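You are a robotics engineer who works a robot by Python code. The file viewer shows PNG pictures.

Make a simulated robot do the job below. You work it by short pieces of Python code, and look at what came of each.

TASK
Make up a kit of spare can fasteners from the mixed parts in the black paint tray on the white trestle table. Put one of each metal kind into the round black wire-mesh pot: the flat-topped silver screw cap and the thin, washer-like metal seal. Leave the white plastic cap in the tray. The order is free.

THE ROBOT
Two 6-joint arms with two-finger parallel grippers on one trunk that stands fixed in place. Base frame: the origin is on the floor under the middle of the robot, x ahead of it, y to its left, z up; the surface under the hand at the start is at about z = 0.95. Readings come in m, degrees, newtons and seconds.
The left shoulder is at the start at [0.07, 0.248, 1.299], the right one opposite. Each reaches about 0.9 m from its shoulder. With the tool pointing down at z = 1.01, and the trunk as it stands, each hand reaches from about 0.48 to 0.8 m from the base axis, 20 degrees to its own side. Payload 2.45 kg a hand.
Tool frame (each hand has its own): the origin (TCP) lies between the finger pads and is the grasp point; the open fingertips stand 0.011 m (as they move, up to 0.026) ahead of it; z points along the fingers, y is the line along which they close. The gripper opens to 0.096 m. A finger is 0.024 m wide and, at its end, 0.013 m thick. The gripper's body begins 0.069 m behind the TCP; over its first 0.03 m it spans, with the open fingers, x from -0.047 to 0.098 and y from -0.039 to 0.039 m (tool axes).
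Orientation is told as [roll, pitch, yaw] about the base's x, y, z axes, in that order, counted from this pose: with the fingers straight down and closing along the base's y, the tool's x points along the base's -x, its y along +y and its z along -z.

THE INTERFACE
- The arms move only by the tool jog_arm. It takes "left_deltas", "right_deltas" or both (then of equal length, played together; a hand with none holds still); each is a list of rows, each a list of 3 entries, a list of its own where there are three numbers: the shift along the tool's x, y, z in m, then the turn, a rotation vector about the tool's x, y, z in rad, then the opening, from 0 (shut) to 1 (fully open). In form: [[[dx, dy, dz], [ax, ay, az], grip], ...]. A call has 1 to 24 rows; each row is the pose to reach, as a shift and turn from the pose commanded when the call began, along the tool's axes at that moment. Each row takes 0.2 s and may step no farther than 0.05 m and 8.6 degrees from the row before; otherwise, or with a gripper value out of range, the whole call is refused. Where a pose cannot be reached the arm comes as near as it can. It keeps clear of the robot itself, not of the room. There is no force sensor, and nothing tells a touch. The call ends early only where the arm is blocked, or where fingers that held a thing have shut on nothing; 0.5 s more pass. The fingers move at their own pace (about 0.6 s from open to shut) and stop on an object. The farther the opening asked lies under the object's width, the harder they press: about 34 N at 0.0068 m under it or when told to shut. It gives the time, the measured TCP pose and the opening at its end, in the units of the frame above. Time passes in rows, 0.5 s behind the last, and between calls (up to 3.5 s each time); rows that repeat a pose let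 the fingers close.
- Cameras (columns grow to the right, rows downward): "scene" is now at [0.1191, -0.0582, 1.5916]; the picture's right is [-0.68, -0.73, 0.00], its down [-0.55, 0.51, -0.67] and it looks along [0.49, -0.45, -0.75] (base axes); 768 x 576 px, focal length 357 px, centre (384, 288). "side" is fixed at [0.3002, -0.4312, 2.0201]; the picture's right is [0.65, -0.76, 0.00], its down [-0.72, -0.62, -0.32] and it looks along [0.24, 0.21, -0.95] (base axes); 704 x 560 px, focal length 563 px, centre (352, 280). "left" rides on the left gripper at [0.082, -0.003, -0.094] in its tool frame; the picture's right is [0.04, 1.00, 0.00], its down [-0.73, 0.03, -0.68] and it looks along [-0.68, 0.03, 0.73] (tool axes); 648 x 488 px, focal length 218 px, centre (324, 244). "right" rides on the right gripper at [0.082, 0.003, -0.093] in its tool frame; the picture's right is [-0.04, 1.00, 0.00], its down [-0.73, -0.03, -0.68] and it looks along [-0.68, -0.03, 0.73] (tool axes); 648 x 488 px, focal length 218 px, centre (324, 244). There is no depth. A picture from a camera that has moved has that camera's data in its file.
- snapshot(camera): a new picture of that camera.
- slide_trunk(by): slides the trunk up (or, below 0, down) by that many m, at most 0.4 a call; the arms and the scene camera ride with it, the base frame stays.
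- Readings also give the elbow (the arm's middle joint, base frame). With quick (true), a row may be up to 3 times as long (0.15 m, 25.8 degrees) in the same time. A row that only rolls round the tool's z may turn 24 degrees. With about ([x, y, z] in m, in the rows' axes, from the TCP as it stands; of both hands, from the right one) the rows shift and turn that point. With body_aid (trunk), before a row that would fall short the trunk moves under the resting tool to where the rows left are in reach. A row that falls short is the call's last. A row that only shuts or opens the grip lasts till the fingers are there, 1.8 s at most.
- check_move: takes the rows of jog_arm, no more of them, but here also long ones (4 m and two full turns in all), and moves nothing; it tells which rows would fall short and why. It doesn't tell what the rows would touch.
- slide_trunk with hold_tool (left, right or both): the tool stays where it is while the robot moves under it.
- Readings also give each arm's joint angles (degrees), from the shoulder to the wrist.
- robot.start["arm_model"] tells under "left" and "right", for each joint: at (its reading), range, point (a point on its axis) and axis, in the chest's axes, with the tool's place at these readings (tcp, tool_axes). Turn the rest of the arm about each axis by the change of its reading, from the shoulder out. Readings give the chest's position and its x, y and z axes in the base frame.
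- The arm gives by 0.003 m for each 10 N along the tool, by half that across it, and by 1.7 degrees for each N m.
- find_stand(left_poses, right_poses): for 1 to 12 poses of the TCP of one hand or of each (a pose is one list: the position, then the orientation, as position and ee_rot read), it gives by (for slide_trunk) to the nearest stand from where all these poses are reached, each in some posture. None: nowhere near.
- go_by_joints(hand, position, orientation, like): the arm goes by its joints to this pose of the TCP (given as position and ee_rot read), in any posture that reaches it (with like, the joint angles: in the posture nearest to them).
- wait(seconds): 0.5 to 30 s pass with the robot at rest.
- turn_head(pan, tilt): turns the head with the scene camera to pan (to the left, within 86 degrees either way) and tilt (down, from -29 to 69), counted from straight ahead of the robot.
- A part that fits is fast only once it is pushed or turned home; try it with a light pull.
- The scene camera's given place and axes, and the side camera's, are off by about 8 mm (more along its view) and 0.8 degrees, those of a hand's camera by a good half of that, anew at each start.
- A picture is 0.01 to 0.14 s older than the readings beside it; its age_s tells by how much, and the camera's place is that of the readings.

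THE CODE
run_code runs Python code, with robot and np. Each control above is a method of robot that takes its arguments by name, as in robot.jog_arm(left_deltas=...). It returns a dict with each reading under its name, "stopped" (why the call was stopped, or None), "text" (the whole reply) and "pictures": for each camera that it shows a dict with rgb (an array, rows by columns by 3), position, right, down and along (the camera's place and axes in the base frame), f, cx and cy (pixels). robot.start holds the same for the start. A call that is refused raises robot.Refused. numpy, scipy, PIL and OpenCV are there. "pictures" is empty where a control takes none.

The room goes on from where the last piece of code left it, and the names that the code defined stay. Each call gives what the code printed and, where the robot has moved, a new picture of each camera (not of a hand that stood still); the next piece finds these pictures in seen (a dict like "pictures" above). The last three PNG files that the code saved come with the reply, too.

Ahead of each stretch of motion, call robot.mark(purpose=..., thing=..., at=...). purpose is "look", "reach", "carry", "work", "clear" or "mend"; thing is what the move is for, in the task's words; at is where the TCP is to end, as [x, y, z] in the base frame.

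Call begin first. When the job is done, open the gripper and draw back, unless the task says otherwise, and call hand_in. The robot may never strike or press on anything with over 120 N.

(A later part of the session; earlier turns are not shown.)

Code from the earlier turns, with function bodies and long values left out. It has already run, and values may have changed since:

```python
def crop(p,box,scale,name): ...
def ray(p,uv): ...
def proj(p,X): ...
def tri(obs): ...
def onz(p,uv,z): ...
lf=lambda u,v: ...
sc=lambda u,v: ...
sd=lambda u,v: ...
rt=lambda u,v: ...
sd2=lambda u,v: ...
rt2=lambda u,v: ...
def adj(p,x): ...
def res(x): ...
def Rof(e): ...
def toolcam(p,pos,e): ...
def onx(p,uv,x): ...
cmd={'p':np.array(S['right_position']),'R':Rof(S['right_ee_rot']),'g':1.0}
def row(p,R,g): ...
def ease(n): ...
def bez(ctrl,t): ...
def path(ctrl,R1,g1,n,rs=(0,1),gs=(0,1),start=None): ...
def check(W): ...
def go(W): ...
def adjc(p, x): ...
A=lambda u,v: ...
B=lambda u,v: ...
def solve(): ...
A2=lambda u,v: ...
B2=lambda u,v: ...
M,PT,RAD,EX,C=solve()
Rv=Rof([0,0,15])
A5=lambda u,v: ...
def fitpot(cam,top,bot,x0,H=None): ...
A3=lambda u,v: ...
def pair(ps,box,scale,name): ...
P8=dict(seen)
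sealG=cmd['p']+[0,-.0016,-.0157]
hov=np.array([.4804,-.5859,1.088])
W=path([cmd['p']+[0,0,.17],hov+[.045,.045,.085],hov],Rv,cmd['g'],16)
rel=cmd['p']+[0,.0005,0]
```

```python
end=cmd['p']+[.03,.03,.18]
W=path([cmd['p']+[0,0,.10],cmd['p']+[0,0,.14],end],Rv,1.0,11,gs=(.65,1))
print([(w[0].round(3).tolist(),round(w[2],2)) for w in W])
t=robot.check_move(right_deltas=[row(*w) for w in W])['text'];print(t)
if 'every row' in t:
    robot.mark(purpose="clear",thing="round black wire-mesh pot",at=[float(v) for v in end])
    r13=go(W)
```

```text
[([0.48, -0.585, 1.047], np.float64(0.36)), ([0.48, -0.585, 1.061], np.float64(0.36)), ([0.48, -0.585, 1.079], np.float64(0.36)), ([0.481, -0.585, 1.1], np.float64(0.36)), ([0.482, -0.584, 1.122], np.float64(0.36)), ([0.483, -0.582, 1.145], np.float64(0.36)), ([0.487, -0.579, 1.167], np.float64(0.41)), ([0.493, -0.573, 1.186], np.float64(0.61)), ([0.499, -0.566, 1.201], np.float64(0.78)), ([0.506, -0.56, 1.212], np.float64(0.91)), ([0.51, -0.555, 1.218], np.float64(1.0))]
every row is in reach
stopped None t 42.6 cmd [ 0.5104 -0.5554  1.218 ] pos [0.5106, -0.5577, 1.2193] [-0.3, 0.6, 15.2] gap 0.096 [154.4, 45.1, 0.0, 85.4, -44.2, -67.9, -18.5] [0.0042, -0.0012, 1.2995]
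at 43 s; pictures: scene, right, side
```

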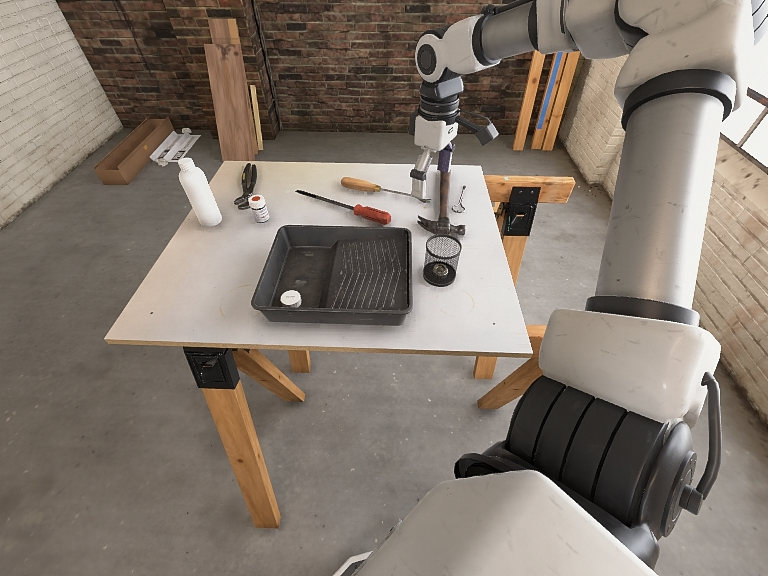

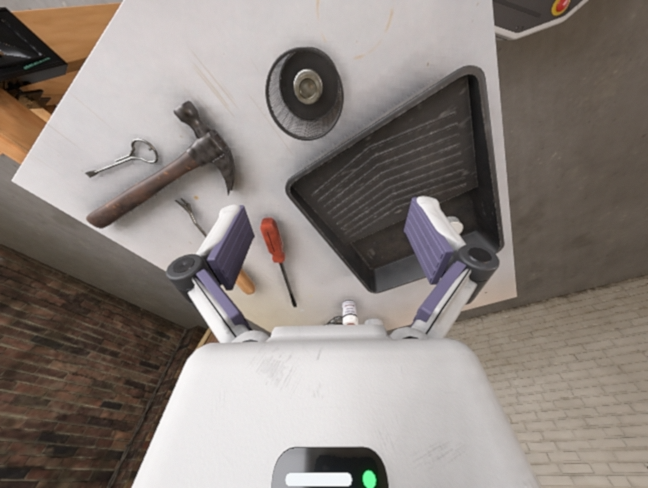

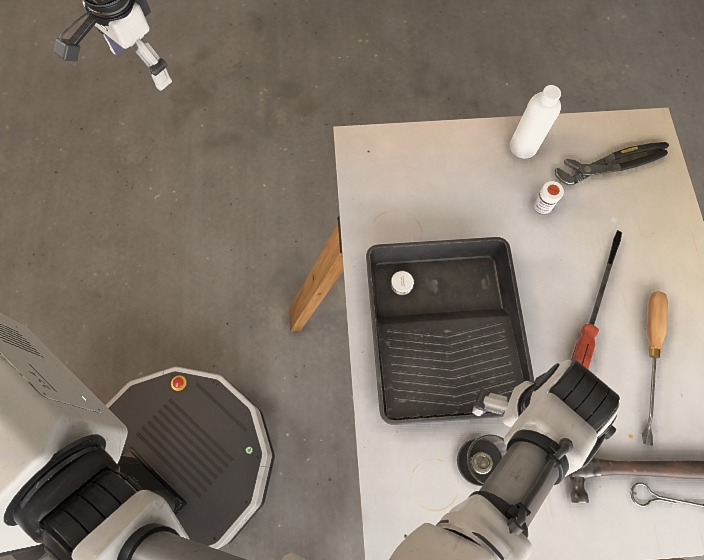

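```python
crop(seen['right'],(255,38,355,148),8,'a.png')
crop(seen['scene'],(410,225,475,300),10,'b.png')
```

```text
at 43 s; pictures: a.png, b.png
```

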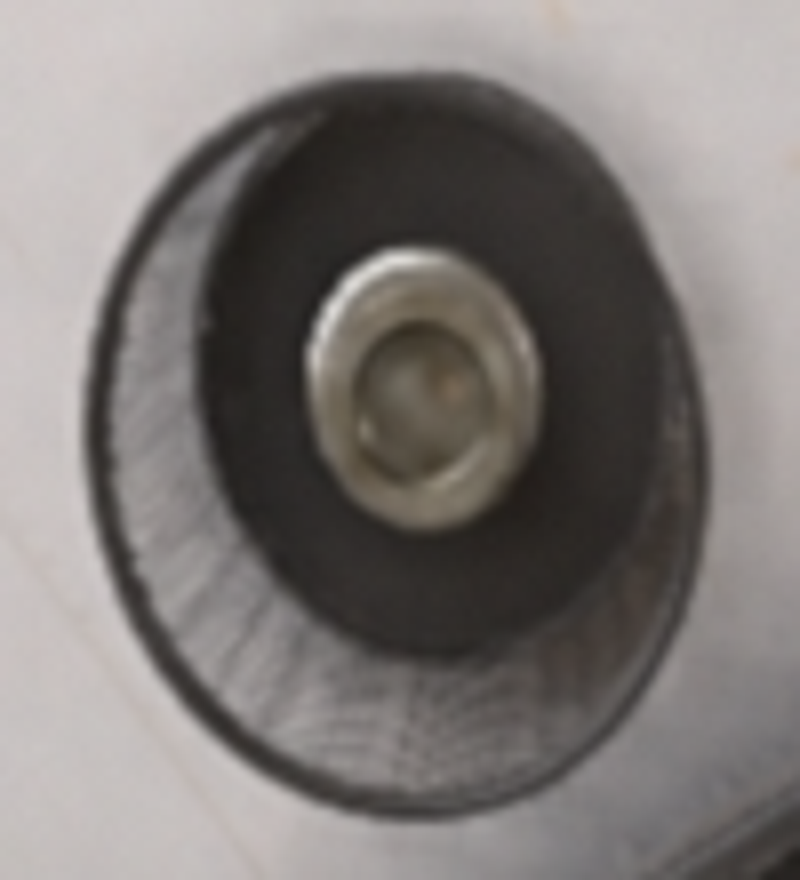

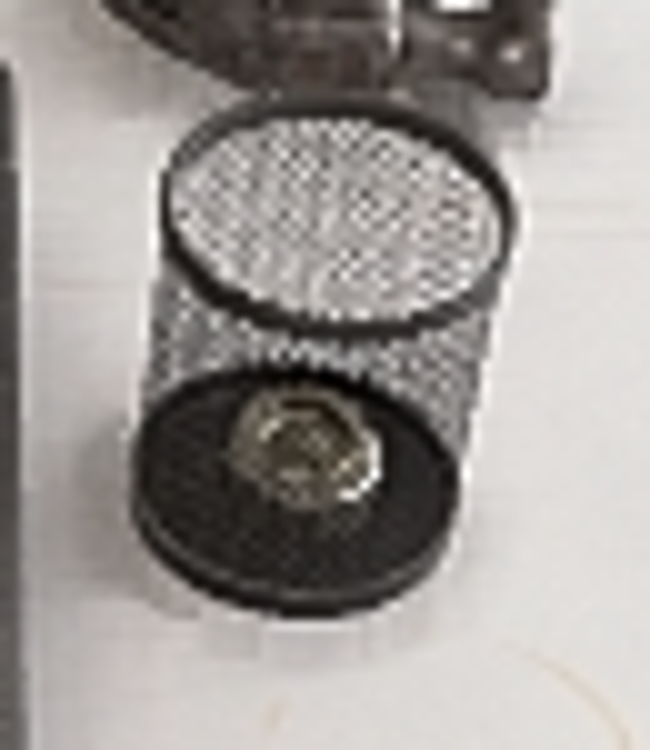

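Request:
hand_in()

```text
Handed in.
```

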